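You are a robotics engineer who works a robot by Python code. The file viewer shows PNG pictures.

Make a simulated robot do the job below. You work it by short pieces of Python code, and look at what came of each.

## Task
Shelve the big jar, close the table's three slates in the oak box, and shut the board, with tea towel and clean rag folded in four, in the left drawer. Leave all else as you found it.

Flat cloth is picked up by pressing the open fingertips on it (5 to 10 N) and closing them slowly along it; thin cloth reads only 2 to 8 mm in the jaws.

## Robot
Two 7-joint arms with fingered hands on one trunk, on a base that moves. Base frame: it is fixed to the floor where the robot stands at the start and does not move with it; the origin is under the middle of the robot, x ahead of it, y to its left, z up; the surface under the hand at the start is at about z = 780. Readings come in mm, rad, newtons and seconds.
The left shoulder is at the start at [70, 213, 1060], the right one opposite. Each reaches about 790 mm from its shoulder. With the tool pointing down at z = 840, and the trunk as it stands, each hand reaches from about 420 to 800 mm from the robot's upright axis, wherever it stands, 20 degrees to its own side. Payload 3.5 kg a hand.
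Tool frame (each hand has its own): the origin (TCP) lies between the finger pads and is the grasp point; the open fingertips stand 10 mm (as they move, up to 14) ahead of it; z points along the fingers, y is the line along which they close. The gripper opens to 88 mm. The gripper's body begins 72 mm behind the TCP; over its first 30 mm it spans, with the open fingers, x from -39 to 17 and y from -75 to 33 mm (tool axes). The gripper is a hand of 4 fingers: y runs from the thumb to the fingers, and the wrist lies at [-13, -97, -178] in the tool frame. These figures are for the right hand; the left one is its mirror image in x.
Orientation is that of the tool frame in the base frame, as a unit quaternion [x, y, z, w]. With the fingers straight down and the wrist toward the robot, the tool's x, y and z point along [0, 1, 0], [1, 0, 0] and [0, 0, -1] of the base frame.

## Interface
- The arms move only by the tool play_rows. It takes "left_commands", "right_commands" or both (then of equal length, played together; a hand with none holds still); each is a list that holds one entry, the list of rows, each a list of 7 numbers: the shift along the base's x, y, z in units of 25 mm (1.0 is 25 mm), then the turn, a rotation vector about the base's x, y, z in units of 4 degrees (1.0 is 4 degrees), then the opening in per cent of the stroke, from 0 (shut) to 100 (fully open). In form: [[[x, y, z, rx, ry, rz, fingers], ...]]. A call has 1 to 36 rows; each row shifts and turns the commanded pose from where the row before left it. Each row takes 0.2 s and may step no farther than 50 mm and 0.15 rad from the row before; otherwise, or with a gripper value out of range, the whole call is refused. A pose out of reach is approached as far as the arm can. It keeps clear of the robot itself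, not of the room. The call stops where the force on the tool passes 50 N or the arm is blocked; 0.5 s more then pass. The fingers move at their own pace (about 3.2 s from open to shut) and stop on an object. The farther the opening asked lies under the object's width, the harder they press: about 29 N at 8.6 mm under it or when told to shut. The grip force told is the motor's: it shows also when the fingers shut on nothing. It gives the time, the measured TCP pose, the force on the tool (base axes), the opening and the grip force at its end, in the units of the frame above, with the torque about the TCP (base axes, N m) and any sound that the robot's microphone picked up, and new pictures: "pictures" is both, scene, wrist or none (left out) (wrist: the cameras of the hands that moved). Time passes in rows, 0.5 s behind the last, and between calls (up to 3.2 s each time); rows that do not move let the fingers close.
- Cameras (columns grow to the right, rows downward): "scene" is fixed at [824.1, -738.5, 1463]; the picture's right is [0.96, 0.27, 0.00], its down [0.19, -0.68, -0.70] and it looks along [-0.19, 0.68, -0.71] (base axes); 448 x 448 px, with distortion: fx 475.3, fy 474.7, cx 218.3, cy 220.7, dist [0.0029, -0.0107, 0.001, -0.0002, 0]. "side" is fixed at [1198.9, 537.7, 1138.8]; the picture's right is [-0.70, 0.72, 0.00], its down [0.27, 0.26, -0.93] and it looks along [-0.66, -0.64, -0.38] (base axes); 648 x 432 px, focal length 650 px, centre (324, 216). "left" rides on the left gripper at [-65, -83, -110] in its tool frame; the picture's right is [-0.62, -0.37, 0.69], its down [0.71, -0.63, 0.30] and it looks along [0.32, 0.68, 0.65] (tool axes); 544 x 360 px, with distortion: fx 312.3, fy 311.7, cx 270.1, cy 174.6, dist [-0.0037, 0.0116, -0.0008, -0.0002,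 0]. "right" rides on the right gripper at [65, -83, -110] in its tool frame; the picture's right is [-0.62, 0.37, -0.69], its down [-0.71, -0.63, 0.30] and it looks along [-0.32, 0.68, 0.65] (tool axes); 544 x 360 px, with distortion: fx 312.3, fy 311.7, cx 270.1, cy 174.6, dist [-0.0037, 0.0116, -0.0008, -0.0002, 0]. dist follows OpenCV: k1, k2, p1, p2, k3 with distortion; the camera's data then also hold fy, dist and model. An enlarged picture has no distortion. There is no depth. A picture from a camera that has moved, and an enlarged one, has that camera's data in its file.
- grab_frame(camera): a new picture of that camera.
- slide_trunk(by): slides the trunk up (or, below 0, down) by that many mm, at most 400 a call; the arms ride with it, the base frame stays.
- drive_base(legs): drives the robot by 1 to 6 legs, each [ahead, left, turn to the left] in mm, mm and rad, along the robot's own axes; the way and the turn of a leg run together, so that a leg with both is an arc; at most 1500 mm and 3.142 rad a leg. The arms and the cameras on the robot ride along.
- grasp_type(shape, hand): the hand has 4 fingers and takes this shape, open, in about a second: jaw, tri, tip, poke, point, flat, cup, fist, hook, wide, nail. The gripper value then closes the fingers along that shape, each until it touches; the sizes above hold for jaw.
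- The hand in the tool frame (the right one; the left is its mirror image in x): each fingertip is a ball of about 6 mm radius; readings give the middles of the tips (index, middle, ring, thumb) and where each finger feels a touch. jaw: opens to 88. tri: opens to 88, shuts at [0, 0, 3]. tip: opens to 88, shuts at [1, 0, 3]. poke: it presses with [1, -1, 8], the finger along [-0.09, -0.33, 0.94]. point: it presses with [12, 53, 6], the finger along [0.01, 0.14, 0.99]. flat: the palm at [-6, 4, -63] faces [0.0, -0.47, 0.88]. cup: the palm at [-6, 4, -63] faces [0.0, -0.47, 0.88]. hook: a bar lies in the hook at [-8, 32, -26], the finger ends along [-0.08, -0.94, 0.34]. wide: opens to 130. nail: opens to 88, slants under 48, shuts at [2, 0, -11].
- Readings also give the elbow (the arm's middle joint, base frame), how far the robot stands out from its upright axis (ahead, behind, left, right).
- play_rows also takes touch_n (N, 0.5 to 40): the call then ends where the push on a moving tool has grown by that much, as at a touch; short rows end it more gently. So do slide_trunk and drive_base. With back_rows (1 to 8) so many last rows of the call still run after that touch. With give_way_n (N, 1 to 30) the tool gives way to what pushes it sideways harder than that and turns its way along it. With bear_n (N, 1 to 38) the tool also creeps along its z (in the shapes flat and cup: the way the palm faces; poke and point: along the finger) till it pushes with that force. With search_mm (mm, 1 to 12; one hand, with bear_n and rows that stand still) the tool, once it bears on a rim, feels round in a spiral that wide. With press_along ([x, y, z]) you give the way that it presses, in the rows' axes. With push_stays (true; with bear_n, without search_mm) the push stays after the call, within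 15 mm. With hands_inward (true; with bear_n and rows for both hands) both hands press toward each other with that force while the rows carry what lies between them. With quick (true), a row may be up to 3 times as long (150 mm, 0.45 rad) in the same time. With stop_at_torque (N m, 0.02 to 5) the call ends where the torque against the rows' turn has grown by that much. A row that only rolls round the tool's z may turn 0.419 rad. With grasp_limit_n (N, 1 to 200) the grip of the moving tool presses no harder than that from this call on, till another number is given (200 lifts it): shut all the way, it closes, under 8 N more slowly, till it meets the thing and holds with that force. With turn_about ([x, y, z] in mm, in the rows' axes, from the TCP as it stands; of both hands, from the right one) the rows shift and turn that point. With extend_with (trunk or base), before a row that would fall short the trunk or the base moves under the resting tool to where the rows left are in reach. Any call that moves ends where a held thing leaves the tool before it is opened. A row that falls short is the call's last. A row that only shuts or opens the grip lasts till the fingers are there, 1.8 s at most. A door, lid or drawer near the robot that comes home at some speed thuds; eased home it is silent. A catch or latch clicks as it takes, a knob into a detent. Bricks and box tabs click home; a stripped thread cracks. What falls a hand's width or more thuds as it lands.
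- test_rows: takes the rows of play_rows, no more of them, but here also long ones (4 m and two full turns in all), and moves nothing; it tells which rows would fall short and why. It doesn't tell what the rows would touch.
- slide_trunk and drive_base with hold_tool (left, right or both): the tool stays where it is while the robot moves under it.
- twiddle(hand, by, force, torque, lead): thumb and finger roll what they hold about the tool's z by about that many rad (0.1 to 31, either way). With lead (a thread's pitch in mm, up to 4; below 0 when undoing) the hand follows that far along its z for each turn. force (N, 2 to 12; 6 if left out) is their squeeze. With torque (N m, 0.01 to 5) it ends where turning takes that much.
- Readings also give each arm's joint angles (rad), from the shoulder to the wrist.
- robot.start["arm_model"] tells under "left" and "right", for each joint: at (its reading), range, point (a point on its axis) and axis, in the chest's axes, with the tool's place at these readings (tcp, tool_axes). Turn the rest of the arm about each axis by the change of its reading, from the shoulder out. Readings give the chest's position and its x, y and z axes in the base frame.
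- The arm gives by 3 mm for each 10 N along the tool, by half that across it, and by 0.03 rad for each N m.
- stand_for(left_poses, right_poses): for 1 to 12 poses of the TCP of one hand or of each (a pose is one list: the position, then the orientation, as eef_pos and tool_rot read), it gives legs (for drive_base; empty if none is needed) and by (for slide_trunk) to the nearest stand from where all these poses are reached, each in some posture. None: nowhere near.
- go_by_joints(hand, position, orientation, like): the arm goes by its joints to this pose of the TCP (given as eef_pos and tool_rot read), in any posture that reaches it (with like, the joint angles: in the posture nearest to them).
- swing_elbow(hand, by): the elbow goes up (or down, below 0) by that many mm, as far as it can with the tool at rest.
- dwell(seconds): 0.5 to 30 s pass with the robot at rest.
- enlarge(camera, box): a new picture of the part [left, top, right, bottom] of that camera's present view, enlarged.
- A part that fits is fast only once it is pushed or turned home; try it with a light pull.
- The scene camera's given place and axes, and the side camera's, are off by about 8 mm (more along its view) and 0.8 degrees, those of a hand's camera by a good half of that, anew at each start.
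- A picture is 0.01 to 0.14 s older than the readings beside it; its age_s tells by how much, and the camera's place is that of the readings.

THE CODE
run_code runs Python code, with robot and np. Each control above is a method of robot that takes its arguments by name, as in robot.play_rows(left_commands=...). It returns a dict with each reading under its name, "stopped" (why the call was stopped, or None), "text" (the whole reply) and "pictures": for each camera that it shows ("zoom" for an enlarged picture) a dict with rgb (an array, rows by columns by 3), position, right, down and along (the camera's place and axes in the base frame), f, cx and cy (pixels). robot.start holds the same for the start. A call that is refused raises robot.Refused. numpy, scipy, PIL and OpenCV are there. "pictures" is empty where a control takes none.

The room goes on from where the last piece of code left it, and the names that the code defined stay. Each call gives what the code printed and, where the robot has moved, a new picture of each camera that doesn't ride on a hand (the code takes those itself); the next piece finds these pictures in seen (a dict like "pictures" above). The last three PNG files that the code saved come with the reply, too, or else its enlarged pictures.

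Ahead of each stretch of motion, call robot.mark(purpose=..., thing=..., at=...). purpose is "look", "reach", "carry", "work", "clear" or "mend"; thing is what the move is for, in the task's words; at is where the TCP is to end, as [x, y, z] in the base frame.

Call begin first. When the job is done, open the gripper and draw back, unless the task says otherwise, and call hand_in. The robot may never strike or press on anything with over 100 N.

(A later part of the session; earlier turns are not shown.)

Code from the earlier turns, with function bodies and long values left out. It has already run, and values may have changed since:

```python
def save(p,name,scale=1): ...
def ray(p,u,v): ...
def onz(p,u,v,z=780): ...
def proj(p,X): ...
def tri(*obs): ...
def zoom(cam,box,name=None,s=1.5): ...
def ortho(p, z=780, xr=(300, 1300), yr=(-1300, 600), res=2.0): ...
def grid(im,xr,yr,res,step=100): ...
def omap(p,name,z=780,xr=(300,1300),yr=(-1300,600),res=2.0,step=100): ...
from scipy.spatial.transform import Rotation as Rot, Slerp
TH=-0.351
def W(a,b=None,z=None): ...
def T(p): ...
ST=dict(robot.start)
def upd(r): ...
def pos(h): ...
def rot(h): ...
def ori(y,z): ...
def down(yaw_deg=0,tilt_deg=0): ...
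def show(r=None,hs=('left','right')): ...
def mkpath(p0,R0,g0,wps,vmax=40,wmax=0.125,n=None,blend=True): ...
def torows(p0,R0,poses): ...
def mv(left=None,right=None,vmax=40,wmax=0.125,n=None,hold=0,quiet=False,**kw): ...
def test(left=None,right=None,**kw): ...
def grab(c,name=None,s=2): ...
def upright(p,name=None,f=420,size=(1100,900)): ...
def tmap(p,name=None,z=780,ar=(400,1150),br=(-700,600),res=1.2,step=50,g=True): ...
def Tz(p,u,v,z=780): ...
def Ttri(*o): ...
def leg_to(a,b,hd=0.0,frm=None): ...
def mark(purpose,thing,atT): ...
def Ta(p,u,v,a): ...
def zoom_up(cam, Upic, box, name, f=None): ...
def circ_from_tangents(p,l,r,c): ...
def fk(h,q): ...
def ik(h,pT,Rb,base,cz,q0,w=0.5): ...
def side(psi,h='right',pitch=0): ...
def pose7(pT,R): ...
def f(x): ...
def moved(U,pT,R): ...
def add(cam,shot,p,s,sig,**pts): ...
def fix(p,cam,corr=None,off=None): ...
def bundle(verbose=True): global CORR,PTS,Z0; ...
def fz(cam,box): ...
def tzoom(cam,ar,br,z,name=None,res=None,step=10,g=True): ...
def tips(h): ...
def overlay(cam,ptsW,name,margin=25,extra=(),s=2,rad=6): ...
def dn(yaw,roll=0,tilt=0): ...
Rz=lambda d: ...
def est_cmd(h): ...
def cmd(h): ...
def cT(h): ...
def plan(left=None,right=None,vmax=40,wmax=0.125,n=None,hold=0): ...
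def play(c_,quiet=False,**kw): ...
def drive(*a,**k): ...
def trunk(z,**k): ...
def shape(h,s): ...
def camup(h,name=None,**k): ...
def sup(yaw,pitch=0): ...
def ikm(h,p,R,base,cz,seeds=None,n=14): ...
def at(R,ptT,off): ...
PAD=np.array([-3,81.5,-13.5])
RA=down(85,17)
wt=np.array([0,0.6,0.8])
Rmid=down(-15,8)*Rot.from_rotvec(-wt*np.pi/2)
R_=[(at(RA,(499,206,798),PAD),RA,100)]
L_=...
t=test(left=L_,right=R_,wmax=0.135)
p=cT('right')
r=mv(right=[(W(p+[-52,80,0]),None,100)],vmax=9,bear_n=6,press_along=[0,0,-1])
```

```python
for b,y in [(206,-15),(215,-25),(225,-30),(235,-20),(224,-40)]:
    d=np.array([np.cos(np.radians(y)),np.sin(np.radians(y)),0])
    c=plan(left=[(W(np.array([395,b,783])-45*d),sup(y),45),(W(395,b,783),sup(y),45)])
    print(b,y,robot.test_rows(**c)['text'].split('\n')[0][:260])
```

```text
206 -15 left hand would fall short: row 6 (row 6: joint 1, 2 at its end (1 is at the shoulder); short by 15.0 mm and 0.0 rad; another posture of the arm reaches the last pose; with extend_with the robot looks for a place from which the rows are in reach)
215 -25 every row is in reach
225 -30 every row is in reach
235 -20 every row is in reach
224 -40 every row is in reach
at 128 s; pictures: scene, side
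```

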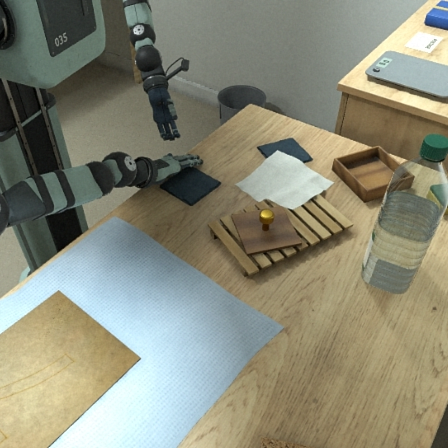

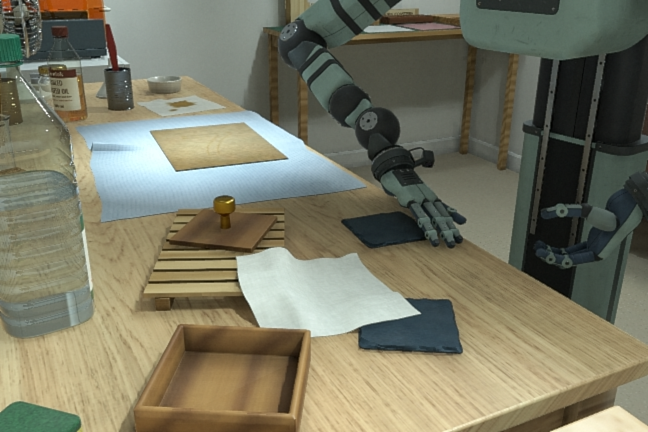

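```python
MID=np.array([2.5,0,2.8])
Rp0=dn(82,-10,1.2); Rp1=dn(74,-10,1.2)
mark('reach','front slate',(559,199,790))
mv(right=[(W(cT('right')+[8,-5,40]),down(84,12),100),(W(520,205,830),dn(82,-6,3),100)],quiet=True)
shape('right','jaw')
r=mv(right=[(at(Rp0,(559,199,815),MID),Rp0,72),(at(Rp0,(559,199,795),MID),Rp0,68)],n=6,hold=1,quiet=True)
r=mv(right=[(at(Rp0,(559,199,780),MID),Rp0,68)],vmax=2.5,touch_n=2.5)
print(ST['right_fingertips'],r.get('right_touch'),[T(t).round(1) for t in tips('right')])
Ov3=overlay('side',tips('right'),'z1.png',s=1.6,margin=42)
Ov3=overlay('scene',tips('right'),'z2.png',s=2,margin=22)
```

```text
right T [519.6 205.2 829.7] y [0.14 0.99 0.04] z [ 0.11  0.03 -0.99] F [-0.1 -0.3  0.3] w 83.4 g 0.0 elb [ 511. -169. 1059.] q [ 1.16  0.63  1.65  2.1   0.83  0.51 -1.72]
t 130.6 base T [138. 128.] hd 0.195 chest z 1158.5
STOPPED: stopped in row 6 (right hand): the force on the tool changed by as much as was asked; the commanded pose now lies on the row's line, as far along as the tool got
right joints allow a turn about the tool's z of: [1.745, -2.094] | stopped in row 6 (right hand): the force on the tool changed by as much as was asked; the commanded pose now lies on the row's line, as far along as the tool got
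right T [561.2 198.7 789.5] y [0.14 0.99 0.02] z [ 0.17 -0.01 -0.98] F [-0.3 -0.4 -0.1] w 58.5 g 0.0 elb [ 507. -168. 1046.] q [ 1.11  0.62  1.6   1.93  0.7   0.49 -1.94]
t 134.2 base T [138. 128.] hd 0.195 chest z 1158.1
[[4.4, 36.2, 4.2], [-9.2, 35.6, 3.0], [-22.7, 36.0, 0.3], [-0.3, -36.9, 2.2]] None [array([562.7, 235.1, 785.2]), array([575.7, 232.6, 788.7]), array([588.4, 231.1, 793.7]), array([556.7, 162.1, 786.8])]
at 134 s; pictures: scene, side, z1.png, z2.png
```

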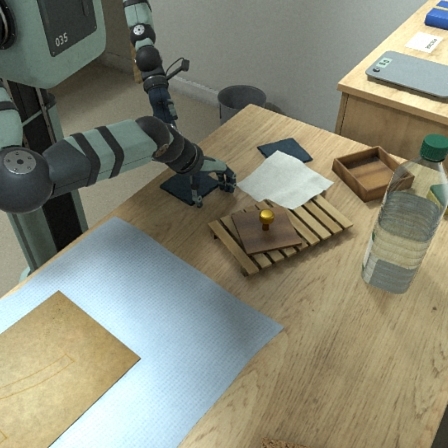

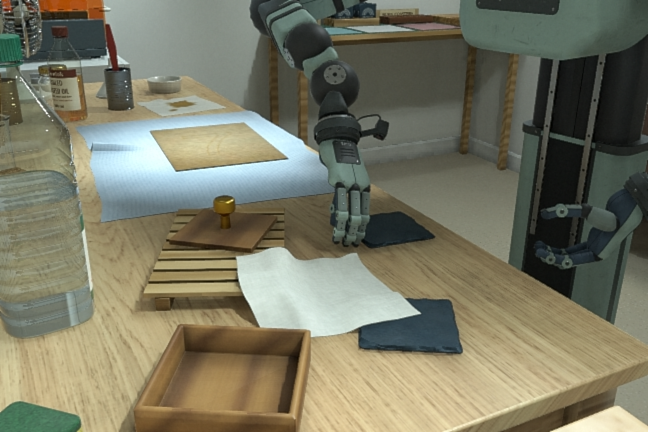

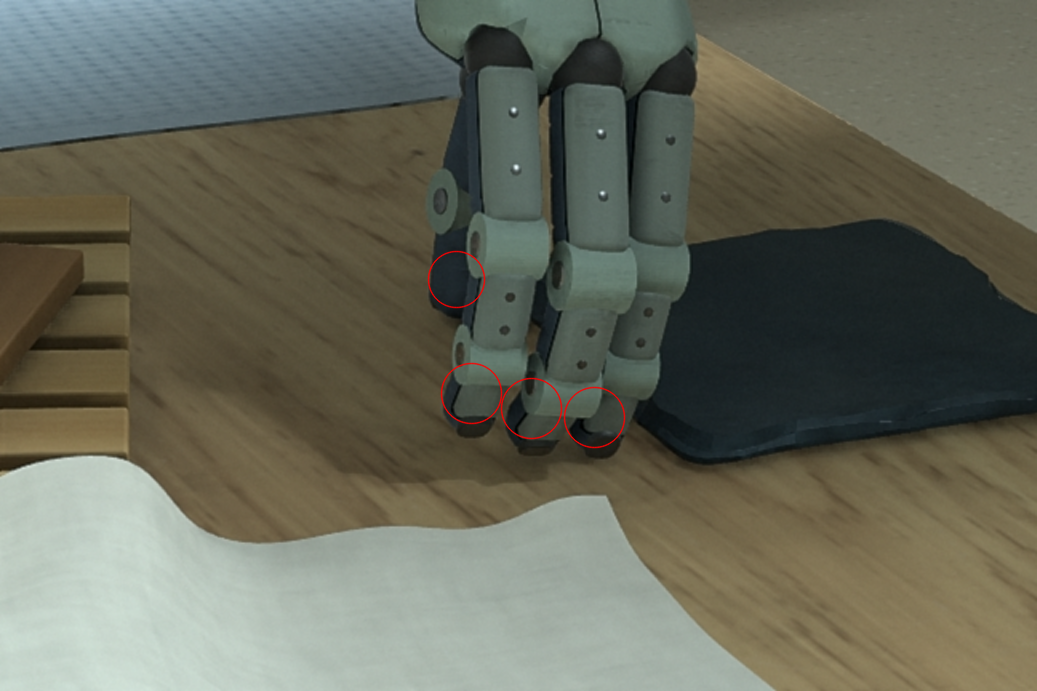

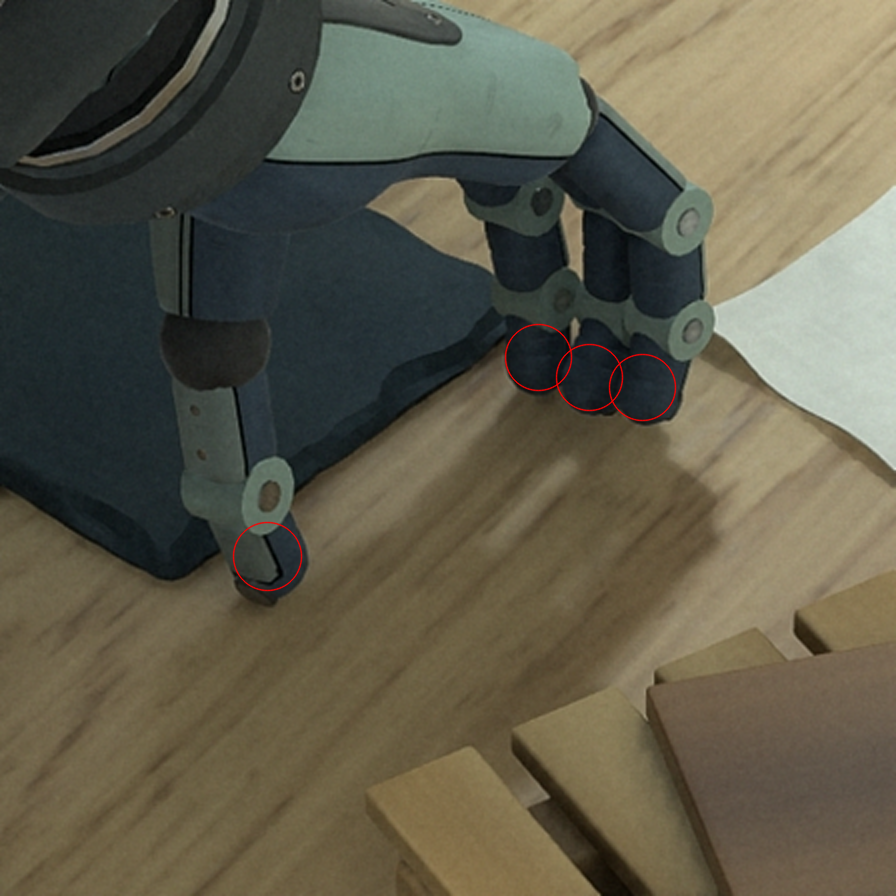

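```python
p=T(pos('right')); zz=p[2]+0.7
mark('work','front slate',(487,211,zz))
r=mv(right=[(W(p[0]-6,p[1]+5.5,zz),Rp0,68),(W(487,211.5,zz),Rp1,68)],vmax=7.5)
print(r.get('right_touch'))
tzoom('scene',(350,550),(120,320),780,'o2.png',step=20);
tzoom('side',(350,550),(120,320),780,'o3.png',step=20);
camup('left','l.png');
```

```text
right joints allow a turn about the tool's z of: [1.222, -2.094]
right T [486.7 211.7 789.9] y [0.27 0.96 0.01] z [ 0.17 -0.03 -0.98] F [ 0.9 -0.7  2.2] w 59.5 g 0.8 elb [ 504. -147. 1024.] q [ 1.05  0.54  1.55  2.14  0.77  0.86 -1.66]
t 137.0 base T [138. 128.] hd 0.195 chest z 1158.6
[[8.4, 37.4, 7.5], None, None, [4.6, -36.6, 7.0]]
at 137 s; pictures: scene, side, o2.png, o3.png, l.png
```

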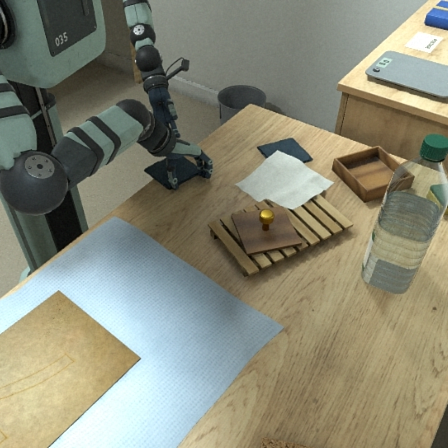

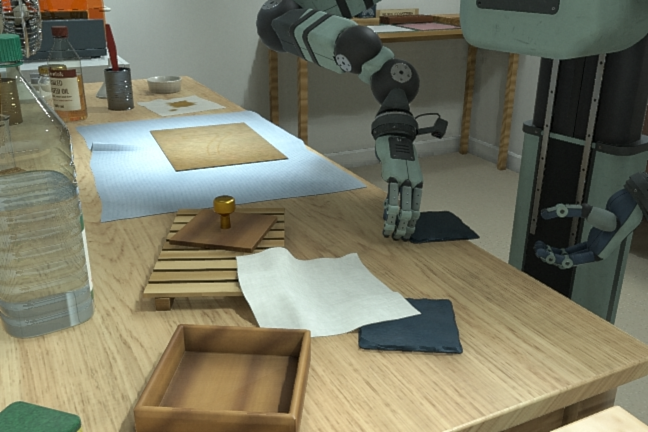

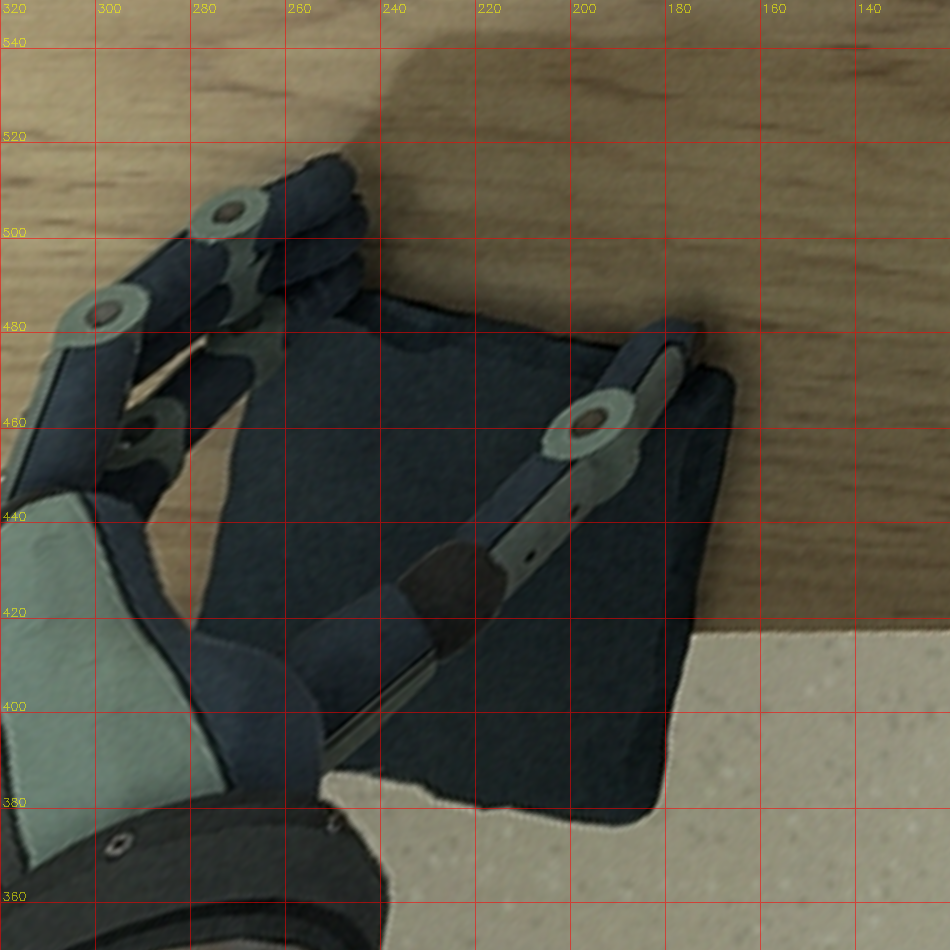

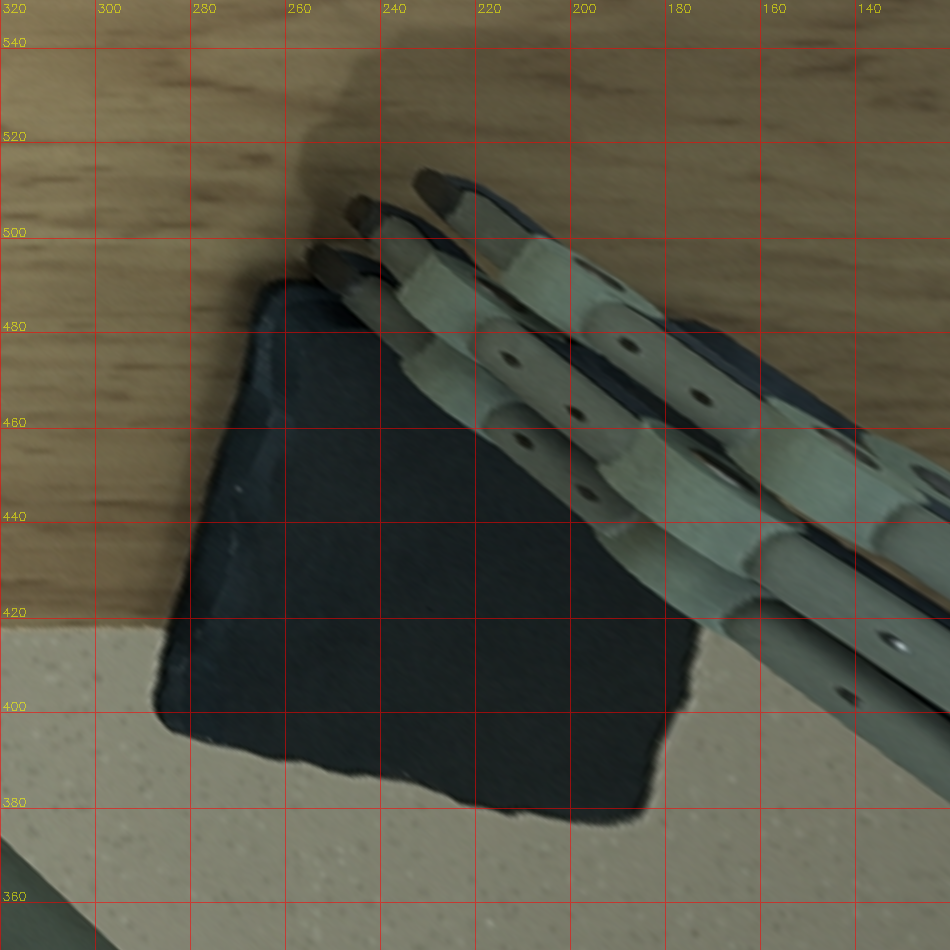

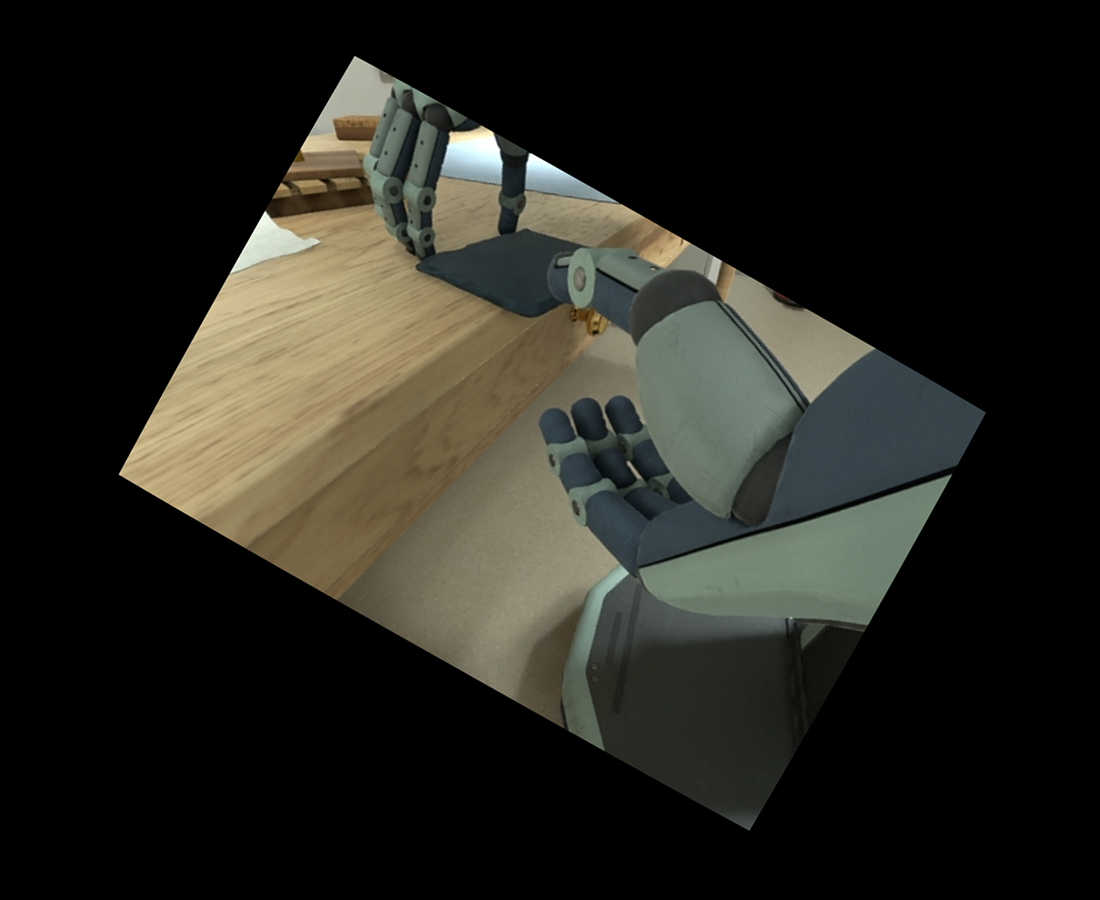

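```python
Rl=sup(-21,-1); dz=T(Rl.as_matrix()[:,2]); PA=np.array([394,235,782.5])
mark('reach','front slate',PA)
tg=[(W(PA-45*dz+[0,15,0]),Rl,42),(W(PA),Rl,42)]
t=test(left=tg,vmax=22)
if 'every row' in t['text']:
    r=mv(left=tg,vmax=22)
    print([T(t).round(1) for t in tips('left')],r.get('left_touch'))
    Ov3=overlay('side',tips('left'),'z1.png',s=1.6,margin=42)
    Ov3=overlay('scene',tips('left'),'z2.png',s=2,margin=22)
    camup('left','l.png');
```

```text
8 rows: every row is in reach
left fingertips at the last pose, as now bent (base frame): [[457.0, 85.0, 756.0], [448.0, 75.0, 757.0], [437.0, 66.0, 756.0], [454.0, 82.0, 810.0]]
left joints allow a turn about the tool's z of: [0.349, -2.443]
left T [394.6 234.  782.8] y [ 0.01 -0.01 -1.  ] z [ 0.93 -0.36  0.02] F [ 0.1  0.9 -0.4] w 37.5 g 0.0 elb [  1. 465. 941.] q [ 2.49  2.56 -0.82  2.3  -0.45  0.47 -0.1 ]
t 139.0 base T [138. 128.] hd 0.195 chest z 1157.6
[array([399.8, 237.7, 757.7]), array([394.2, 224. , 758.1]), array([386.8, 212. , 757.2]), array([397.7, 234.1, 808. ])] None
at 139 s; pictures: scene, side, z1.png, z2.png, l.png
```

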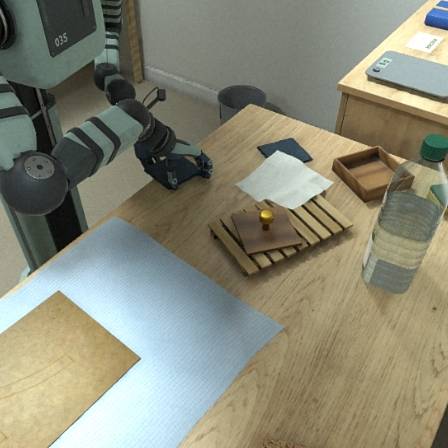

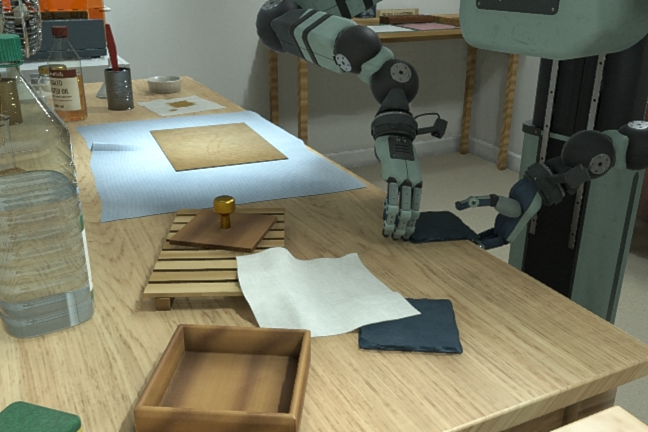

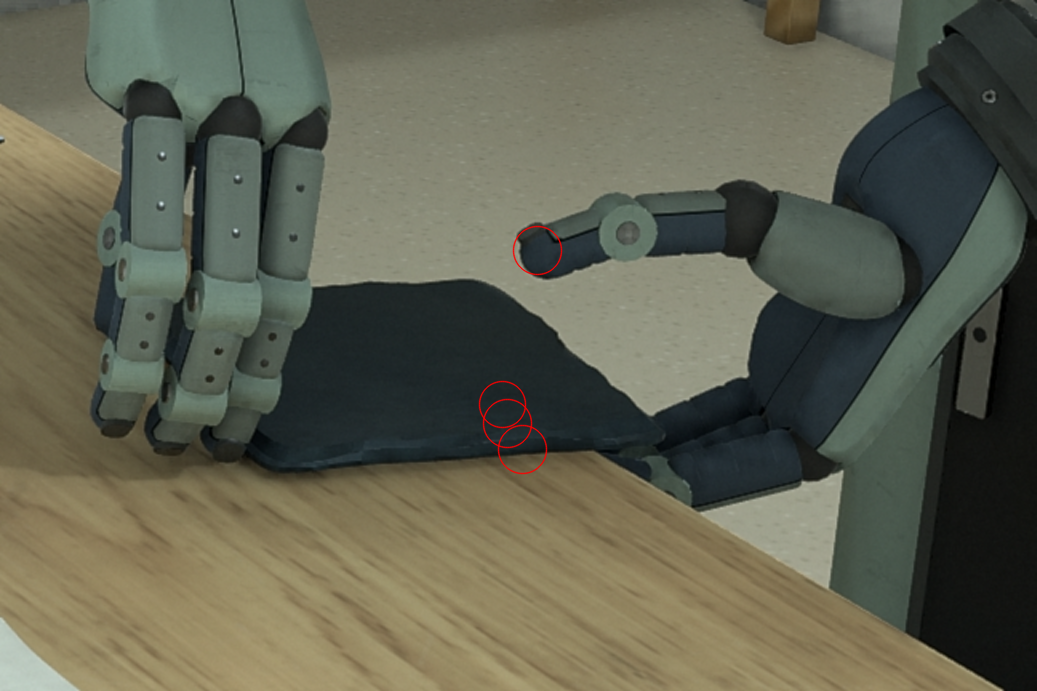

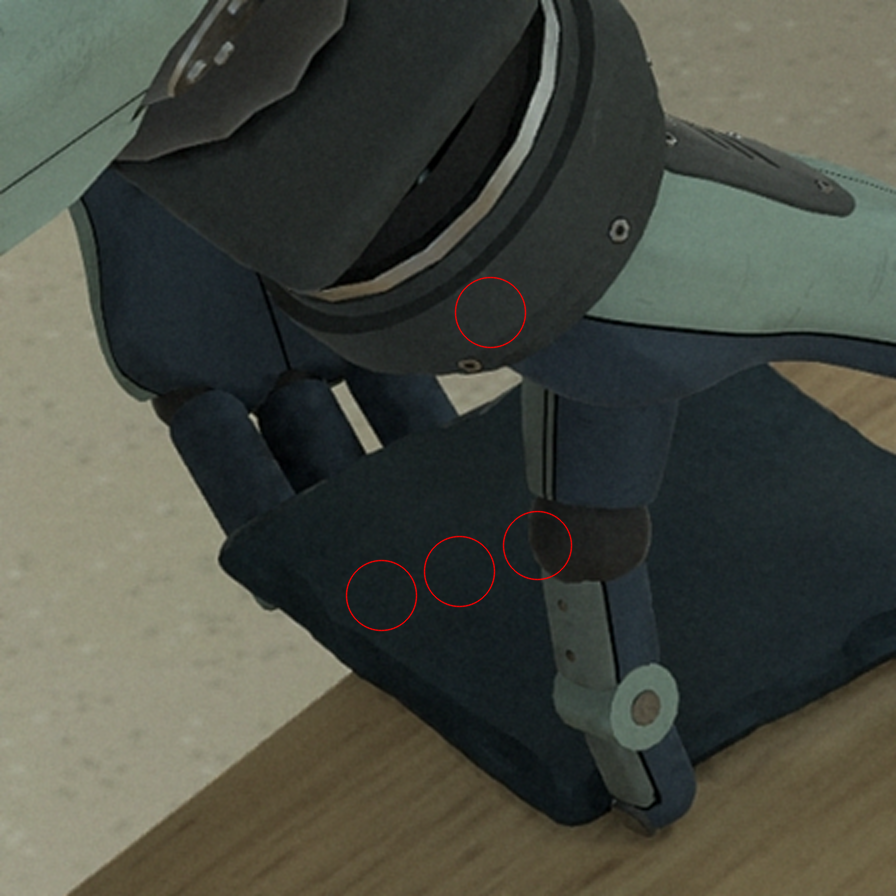

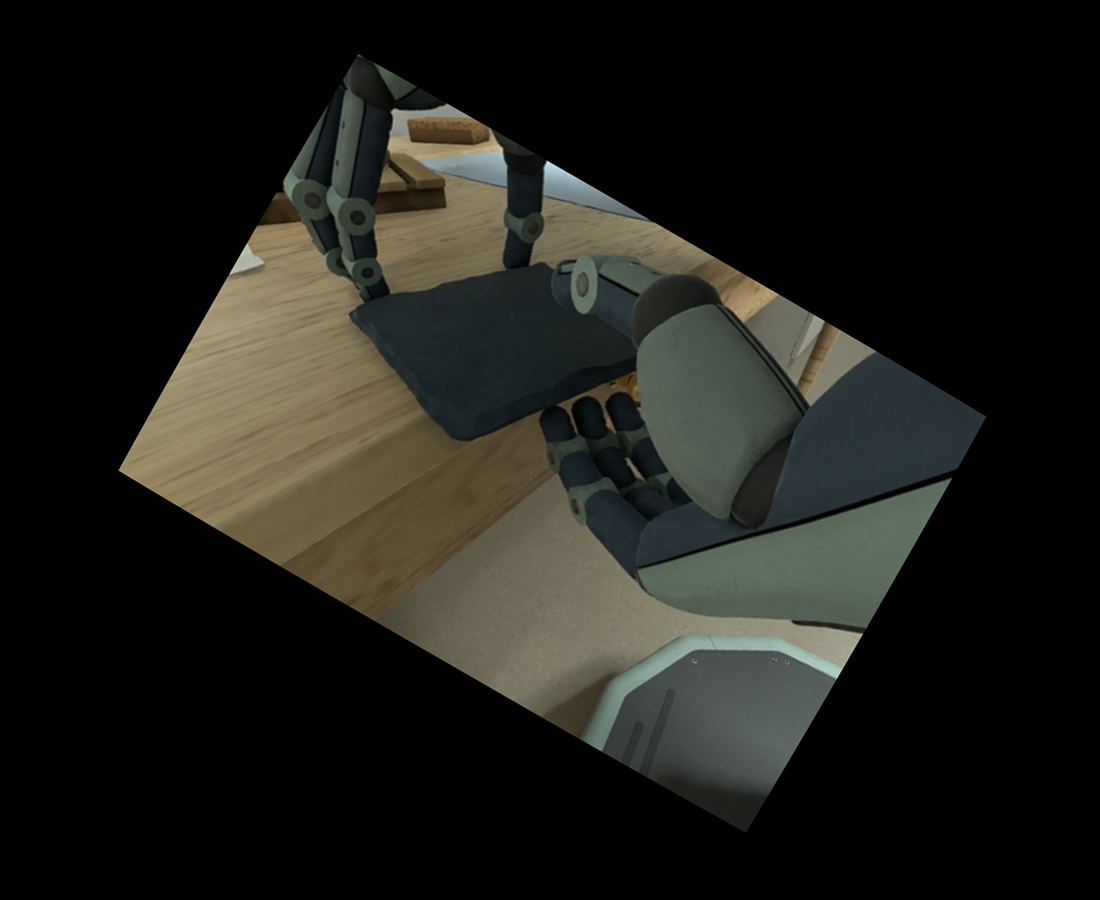

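```python
r=mv(left=[(W(397,234,780.5),Rl,30)],n=2,quiet=True)
r=mv(left=[(None,None,0)],n=1,hold=3)
print([T(t).round(1) for t in tips('left')],ST['left_fingertips'],r.get('left_touch'),ST['left_torque'])
Ov3=overlay('side',tips('left'),'z1.png',s=1.6,margin=52)
camup('left','l.png');
```

```text
left joints allow a turn about the tool's z of: [0.349, -2.443]
left T [397.9 233.2 780.6] y [ 0.01 -0.01 -1.  ] z [ 0.93 -0.36  0.01] F [-0.3  0.9 -0.2] w 0.0 g 29.6 elb [ 13. 472. 936.] q [ 2.54  2.53 -0.88  2.29 -0.5   0.48 -0.08]
t 142.1 base T [138. 128.] hd 0.195 chest z 1157.4
[array([402.3, 237.5, 776.1]), array([399.2, 224.9, 774.6]), array([389.2, 210.7, 774.9]), array([399.9, 233.5, 786.2])] [[-5.6, 4.5, 2.6], [7.3, 6.1, 4.1], [24.1, 5.9, -0.1], [-1.0, -5.6, 1.9]] [[-4.9, 1.5, 2.7], [7.6, 2.6, 3.3], [22.8, 1.7, 0.4], [0.0, -2.7, 2.1]] [0.06, 0.0, -0.09]
at 142 s; pictures: scene, side, z1.png, l.png
```

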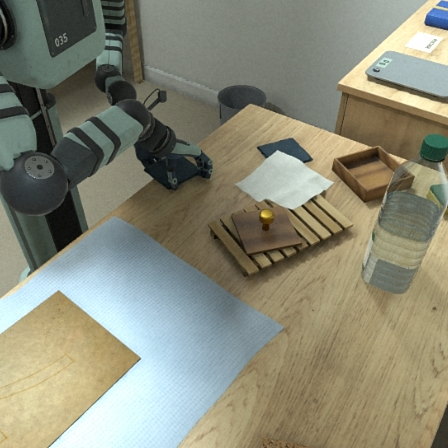

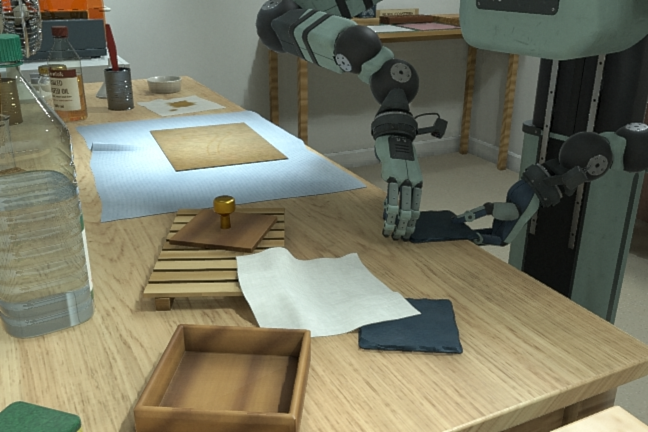

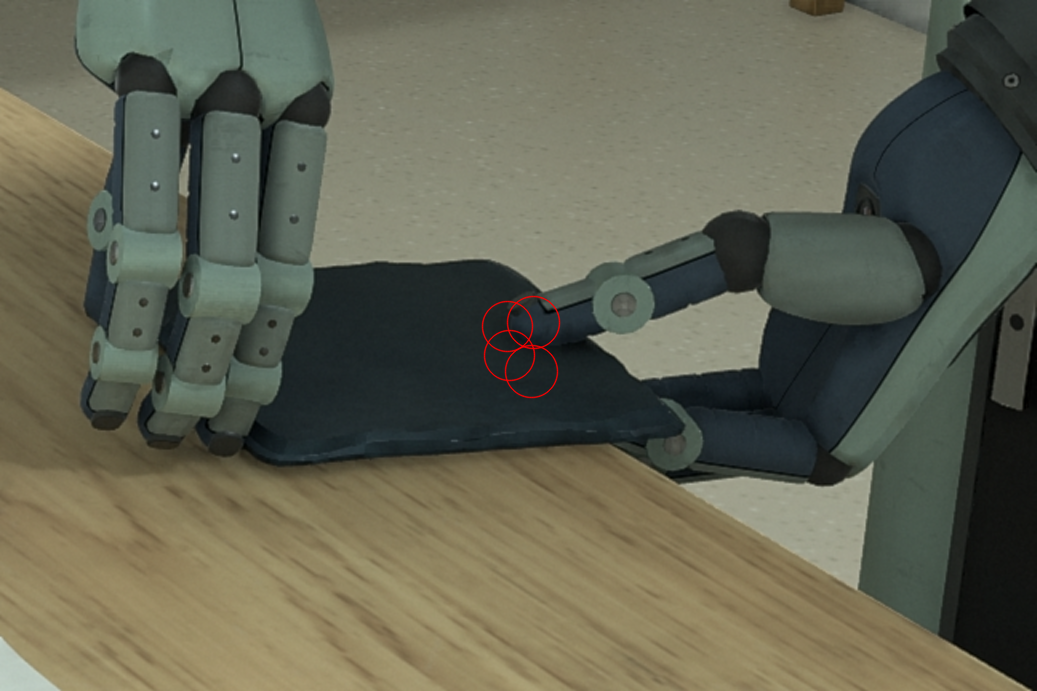

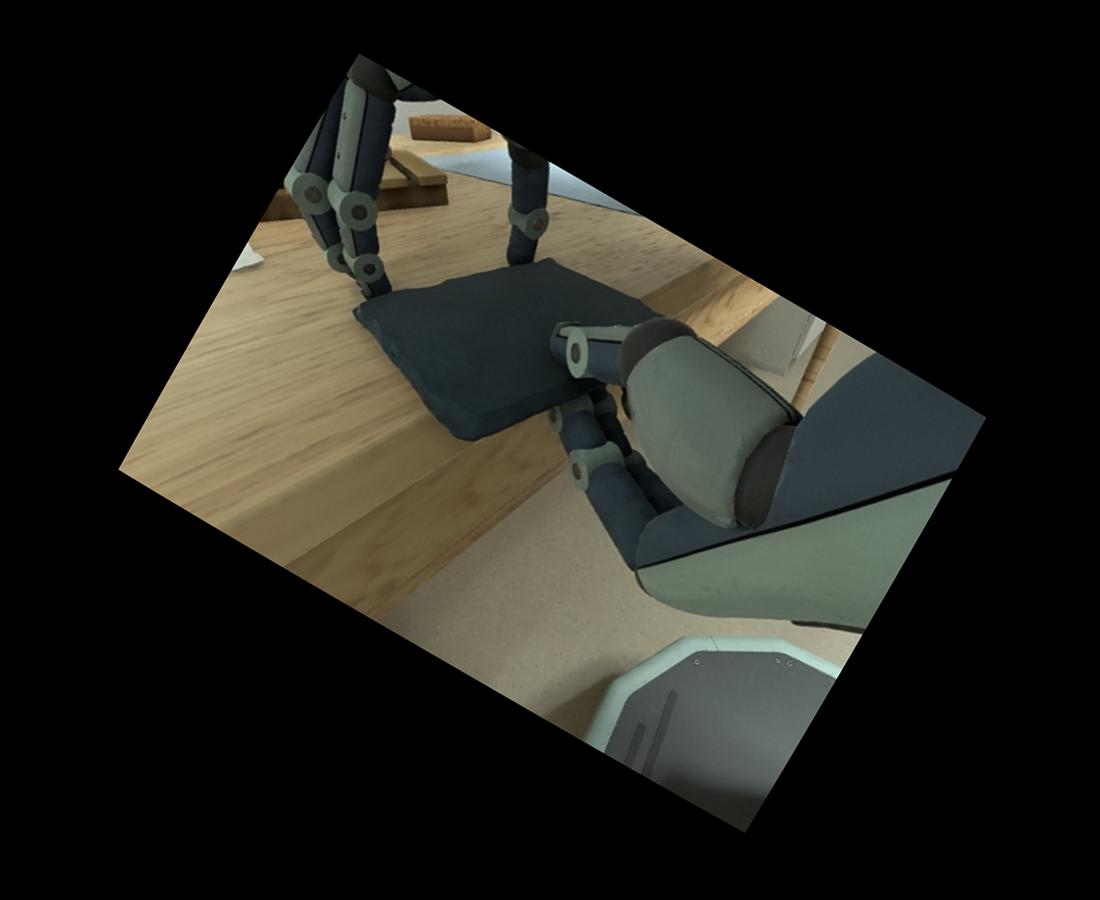

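```python
def rel(h,pT,yaw):
    "slate frame (x: forward axis, z: up) in the tool frame"
    Rs=Rot.from_euler('z',TH+np.radians(yaw)); return rot(h).inv().apply(W(pT)-pos(h)), rot(h).inv()*Rs
SLREL=rel('left',(432,225.5,780.5),-11.3)
mark('carry','front slate',(765,490,820))
L_=[(W(398,236,790),Rl,0),(W(412,300,835),sup(-23,0),0)]
R_=[(W(510,208,810),Rp1,68),(W(580,200,850),dn(70,0,0),80)]
t=test(left=L_,right=R_,vmax=16)
if 'every row' in t['text']:
    r=mv(left=L_,right=R_,vmax=16)
    print(ST['left_fingertips'],r.get('left_touch'))
def slate_corners(h,RELp=None,half=51.5):
    p,R=SLREL if RELp is None else RELp
    return [pos(h)+rot(h).apply(p+R.apply([sx*half,sy*half,-1])) for sx,sy in[(1,1),(1,-1),(-1,-1),(-1,1)]]
Ov3=overlay('side',tips('left')[3:],'z1.png',s=1.6,margin=22,extra=slate_corners('left'))
Ov3=overlay('scene',tips('left')[3:],'z2.png',s=2,margin=12,extra=slate_corners('left'))
```

```text
8 rows: every row is in reach
left fingertips at the last pose, as now bent (base frame): [[496.0, 141.0, 830.0], [488.0, 132.0, 829.0], [475.0, 122.0, 829.0], [492.0, 138.0, 841.0]]
right fingertips at the last pose, as now bent (base frame): [[633.0, 19.0, 846.0], [642.0, 10.0, 847.0], [653.0, 1.0, 850.0], [589.0, -39.0, 847.0]]
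left joints allow a turn about the tool's z of: [1.222, -2.793] | right joints allow a turn about the tool's z of: [0.698, -2.269]
left T [412.  298.9 834.9] y [-0.01 -0.   -1.  ] z [ 0.92 -0.39 -0.01] F [ 0.1  0.7 -1.7] w 0.0 g 29.4 elb [ 56. 571. 996.] q [ 2.64  2.13 -0.82  2.51 -0.43  0.61  0.26]
right T [579.4 199.7 850.5] y [ 0.34  0.94 -0.  ] z [-0. -0. -1.] F [-0.1 -0.3 -0.4] w 71.7 g 0.1 elb [ 522. -160. 1080.] q [ 1.24  0.61  1.72  1.92  0.96  0.37 -1.52]
t 144.3 base T [138. 128.] hd 0.195 chest z 1158.7
[[-5.6, 4.5, 2.6], [7.0, 4.9, 1.9], [23.4, 3.9, -1.5], [-0.4, -5.6, 2.2]] [[-4.5, 3.2, 3.5], [6.9, 0.6, 3.0], [23.0, -0.1, -1.1], [-0.5, -2.8, 1.9]]
at 144 s; pictures: scene, side, z1.png, z2.png
```

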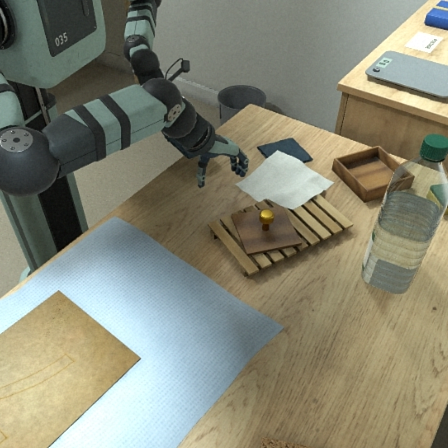

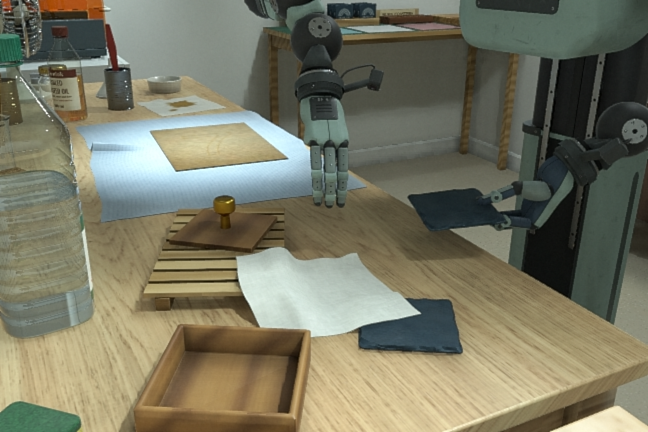

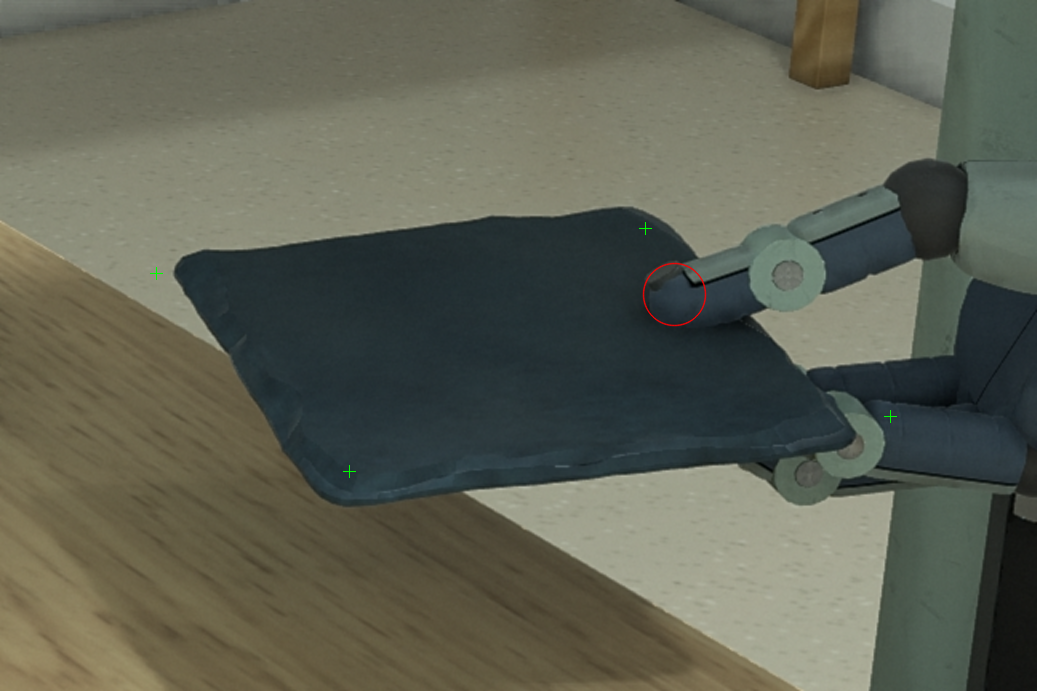

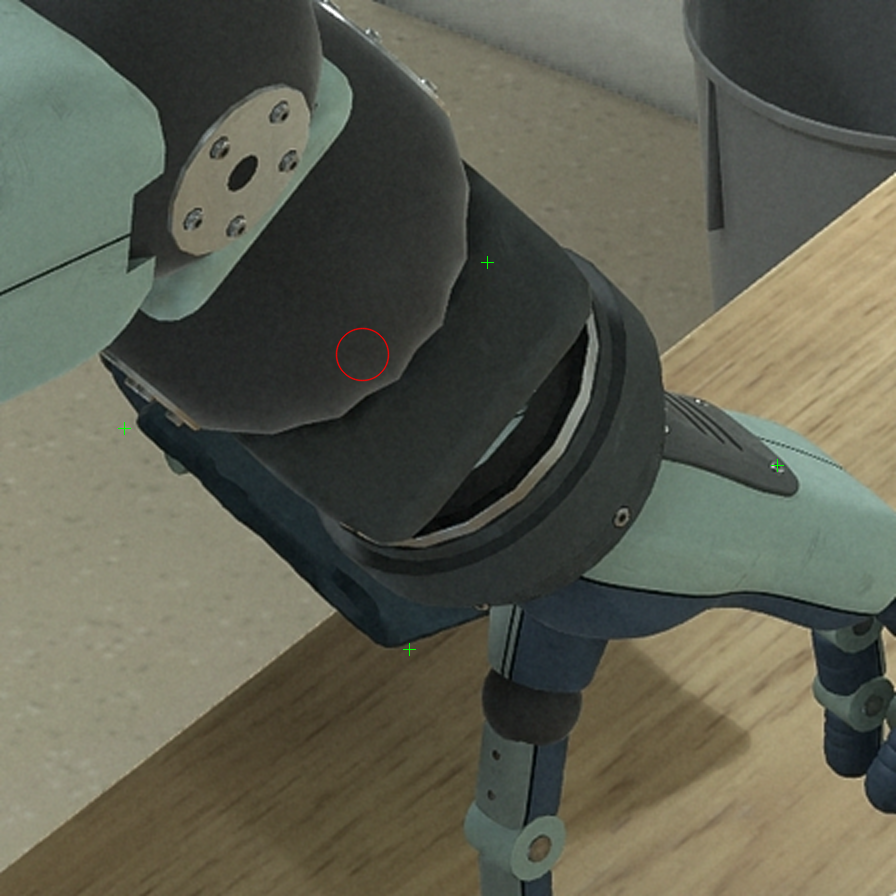

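```python
BOXC=np.array([808.8,464.7,0.]); BYAW=-29.7
def boxaxes():
    e=np.array([np.cos(np.radians(BYAW)),np.sin(np.radians(BYAW)),0]); return e,np.array([-e[1],e[0],0])
def slate_pose(sf,zf,th,lat=0,RELp=None):
    "tool pose with the slate's far lower edge at box coordinate sf, height zf, tipped down by th"
    p,Rr=SLREL if RELp is None else RELp
    e,l=boxaxes(); Rs=Rot.from_euler('z',TH+np.radians(BYAW))*Rot.from_euler('y',th,degrees=True)
    cen=W(BOXC+e*sf+l*lat+[0,0,zf])-Rs.apply([51.5,0,-2.2])
    Rt=Rs*Rr.inv(); return cen-Rt.apply(p),Rt
r=drive((175,270,0.3))
SLREL=(SLREL[0],SLREL[1]*Rot.from_euler('zx',[2,-4],degrees=True))
ph,Rh_=slate_pose(44,828,38)
L_=[(W(540,500,872),sup(-32,10),0),(ph,Rh_,0)]
R_=[(W(590,300,850),dn(70,0,0),80)]
t=test(left=L_,right=R_,vmax=30)
if 'every row' in t['text']:
    r=mv(left=L_,right=R_,vmax=30)
    print(ST['left_fingertips'],r.get('left_touch'))
    Oa=overlay('side',tips('left')[3:],'z1.png',s=1.6,margin=32,extra=slate_corners('left'))
    Ob=overlay('scene',tips('left')[3:],'z2.png',s=2,margin=18,extra=slate_corners('left'))
    Oc=overlay('left',tips('left')[3:],'z0.png',s=2,margin=60,extra=slate_corners('left'))
```

```text
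left T [431.1 470.3 834.3] y [-0.01 -0.01 -1.  ] z [ 0.96 -0.3  -0.01] F [-0.2  1.  -1.5] w 0.0 g 28.8 elb [ 48. 702. 995.] q [ 2.64  2.13 -0.82  2.51 -0.42  0.61  0.26]
right T [606.6 389.1 849.5] y [ 0.24  0.97 -0.  ] z [-0. -0. -1.] F [-0.1 -0.4  0.1] w 71.8 g 0.1 elb [ 587.   23. 1079.] q [ 1.24  0.6   1.72  1.92  0.95  0.38 -1.52]
t 146.1 base T [178. 271.] hd 0.298 chest z 1158.7
stands out [500.0, 260.0, 520.0, 420.0]
14 rows: left hand would fall short: row 4, 5, 6, 7, 8, 9, 10, 11, 12, 13, 14 (row 4: joint 1, 2 at its end (1 is at the shoulder); short by 20.0 mm and 0.052 rad; another posture of the arm reaches the last pose; with extend_with the robot looks for a place from which the rows are in reach)
left fingertips at the last pose, as now bent (base frame): [[910.0, 179.0, 877.0], [899.0, 174.0, 879.0], [884.0, 168.0, 883.0], [910.0, 172.0, 887.0]]
right fingertips at the last pose, as now bent (base frame): [[678.0, 112.0, 846.0], [689.0, 103.0, 847.0], [700.0, 95.0, 850.0], [629.0, 46.0, 847.0]]
at 146 s; pictures: scene, side
```

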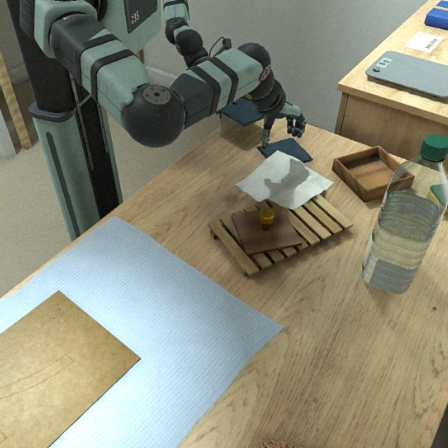

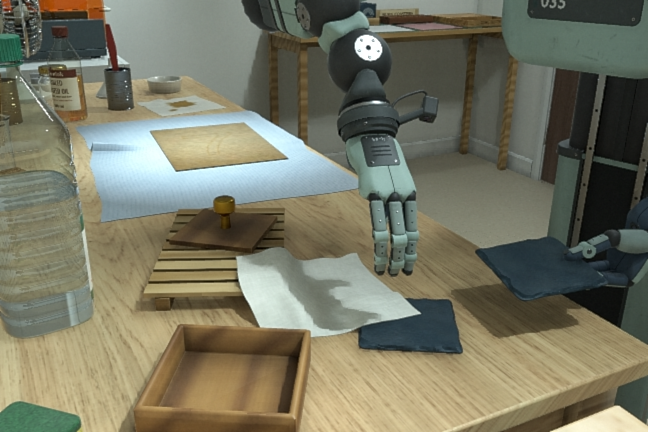

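```python
cands={
 'a':[(W(470,590,880),sup(-35,5),0),(W(640,560,900),sup(-38,20),0),(ph,Rh_,0)],
 'b':[(W(480,520,900),sup(-35,5),0),(W(640,520,920),sup(-38,20),0),(ph,Rh_,0)],
 'c':[(W(500,560,950),sup(-35,0),0),(W(640,520,950),sup(-38,20),0),(ph,Rh_,0)],
 'd':[(W(480,560,900),sup(-55,10),0),(W(640,520,920),sup(-45,25),0),(ph,Rh_,0)],
 'e':[(W(460,640,960),sup(-30,10),0),(W(640,560,950),sup(-38,25),0),(ph,Rh_,0)],
 'f':[(W(500,520,900),sup(-30,35),0),(W(640,520,920),sup(-38,38),0),(ph,Rh_,0)],
 'g':[(W(480,500,1000),sup(-45,0),0),(W(640,520,980),sup(-45,20),0),(ph,Rh_,0)],
}
for k,v in cands.items():
    c=plan(left=v,vmax=30); print(k,len(c['left_commands'][0]),robot.test_rows(**c)['text'].split('\n')[0][:200])
```

```text
a 17 every row is in reach
b 15 left hand would fall short: row 1, 2, 3, 4, 7, 8, 9, 10, 11, 12, 13, 14, 15 (row 1: joint 4 at its end (1 is at the shoulder); short by 12.0 mm and 0.035 rad; another posture of the arm reaches the la
c 17 left hand would fall short: row 1, 2, 3, 4, 5, 6, 9, 10, 11, 12, 13, 14, 15, 16, 17 (row 1: joint 4 at its end (1 is at the shoulder); short by 9.0 mm and 0.017 rad; another posture of the arm reaches
d 18 left hand would fall short: row 2, 7, 8, 9, 10, 11, 12, 13, 14, 15, 16, 17, 18 (row 2: joint 4 at its end (1 is at the shoulder); short by 22.0 mm and 0.122 rad; another posture of the arm reaches the
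e 21 left hand would fall short: row 1, 2, 3, 4, 5, 6, 7, 8, 12, 13, 14, 15, 16, 17, 18, 19, 20, 21 (row 1: joint 4 at its end (1 is at the shoulder); short by 12.0 mm and 0.017 rad; another posture of the
f 17 left hand would fall short: row 1, 2, 3, 4, 5, 6, 10, 11, 12, 13, 14, 15, 16, 17 (row 1: joint 4 at its end (1 is at the shoulder); short by 9.0 mm and 0.052 rad; another posture of the arm reaches th
g 19 left hand would fall short: row 1, 2, 3, 4, 5, 6, 7, 10, 11, 12, 13, 14, 15, 16, 17, 18, 19 (row 1: joint 4 at its end (1 is at the shoulder); short by 13.0 mm and 0.035 rad; another posture of the ar
at 146 s; pictures: scene, side
```

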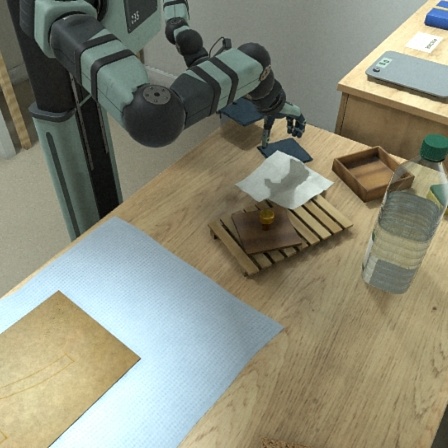

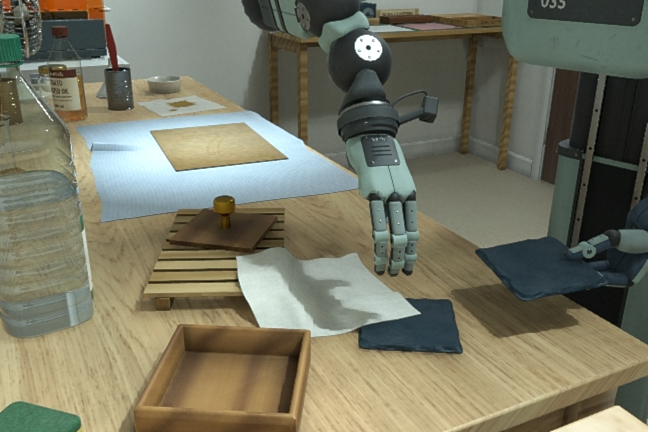

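```python
L_=cands['a']
t=test(left=L_,right=R_,vmax=30)
if 'every row' in t['text']:
    r=mv(left=L_,right=R_,vmax=30)
    print(ST['left_fingertips'],r.get('left_touch'))
    Oa=overlay('side',tips('left')[3:],'z1.png',s=1.6,margin=32,extra=slate_corners('left'))
    Ob=overlay('scene',tips('left')[3:],'z2.png',s=2,margin=18,extra=slate_corners('left'))
    Oc=overlay('left',tips('left')[3:],'z0.png',s=2,margin=60,extra=slate_corners('left'))
```

```text
17 rows: every row is in reach
left fingertips at the last pose, as now bent (base frame): [[909.0, 179.0, 878.0], [899.0, 174.0, 879.0], [884.0, 168.0, 883.0], [909.0, 172.0, 887.0]]
right fingertips at the last pose, as now bent (base frame): [[679.0, 112.0, 846.0], [690.0, 103.0, 847.0], [701.0, 95.0, 850.0], [629.0, 45.0, 847.0]]
left joints allow a turn about the tool's z of: [3.84, -0.524] | right joints allow a turn about the tool's z of: [0.524, -1.571]
left T [790.7 475.9 883.4] y [-0.49  0.35 -0.8 ] z [ 0.57 -0.56 -0.6 ] F [-0.2  0.2 -1.2] w 0.0 g 28.4 elb [ 469.  555. 1209.] q [ 1.82 -0.04  0.57  0.92  0.39 -0.76  1.99]
right T [590.6 297.3 849. ] y [0.34 0.94 0.  ] z [-0.  0. -1.] F [-0.4 -0.1 -0.2] w 71.8 g 0.0 elb [ 552.  -66. 1090.] q [ 1.2   0.93  1.71  2.21  0.9   0.43 -1.47]
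t 150.4 base T [178. 271.] hd 0.298 chest z 1158.8
[[-5.6, 4.5, 2.6], [7.0, 4.9, 1.9], [23.4, 3.9, -1.5], [-0.4, -5.6, 2.2]] [[-6.1, 1.7, 3.3], [6.8, 1.0, 2.4], [22.0, 0.3, -1.1], [-1.4, -3.0, 2.5]]
at 150 s; pictures: scene, side, z1.png, z2.png, z0.png
```

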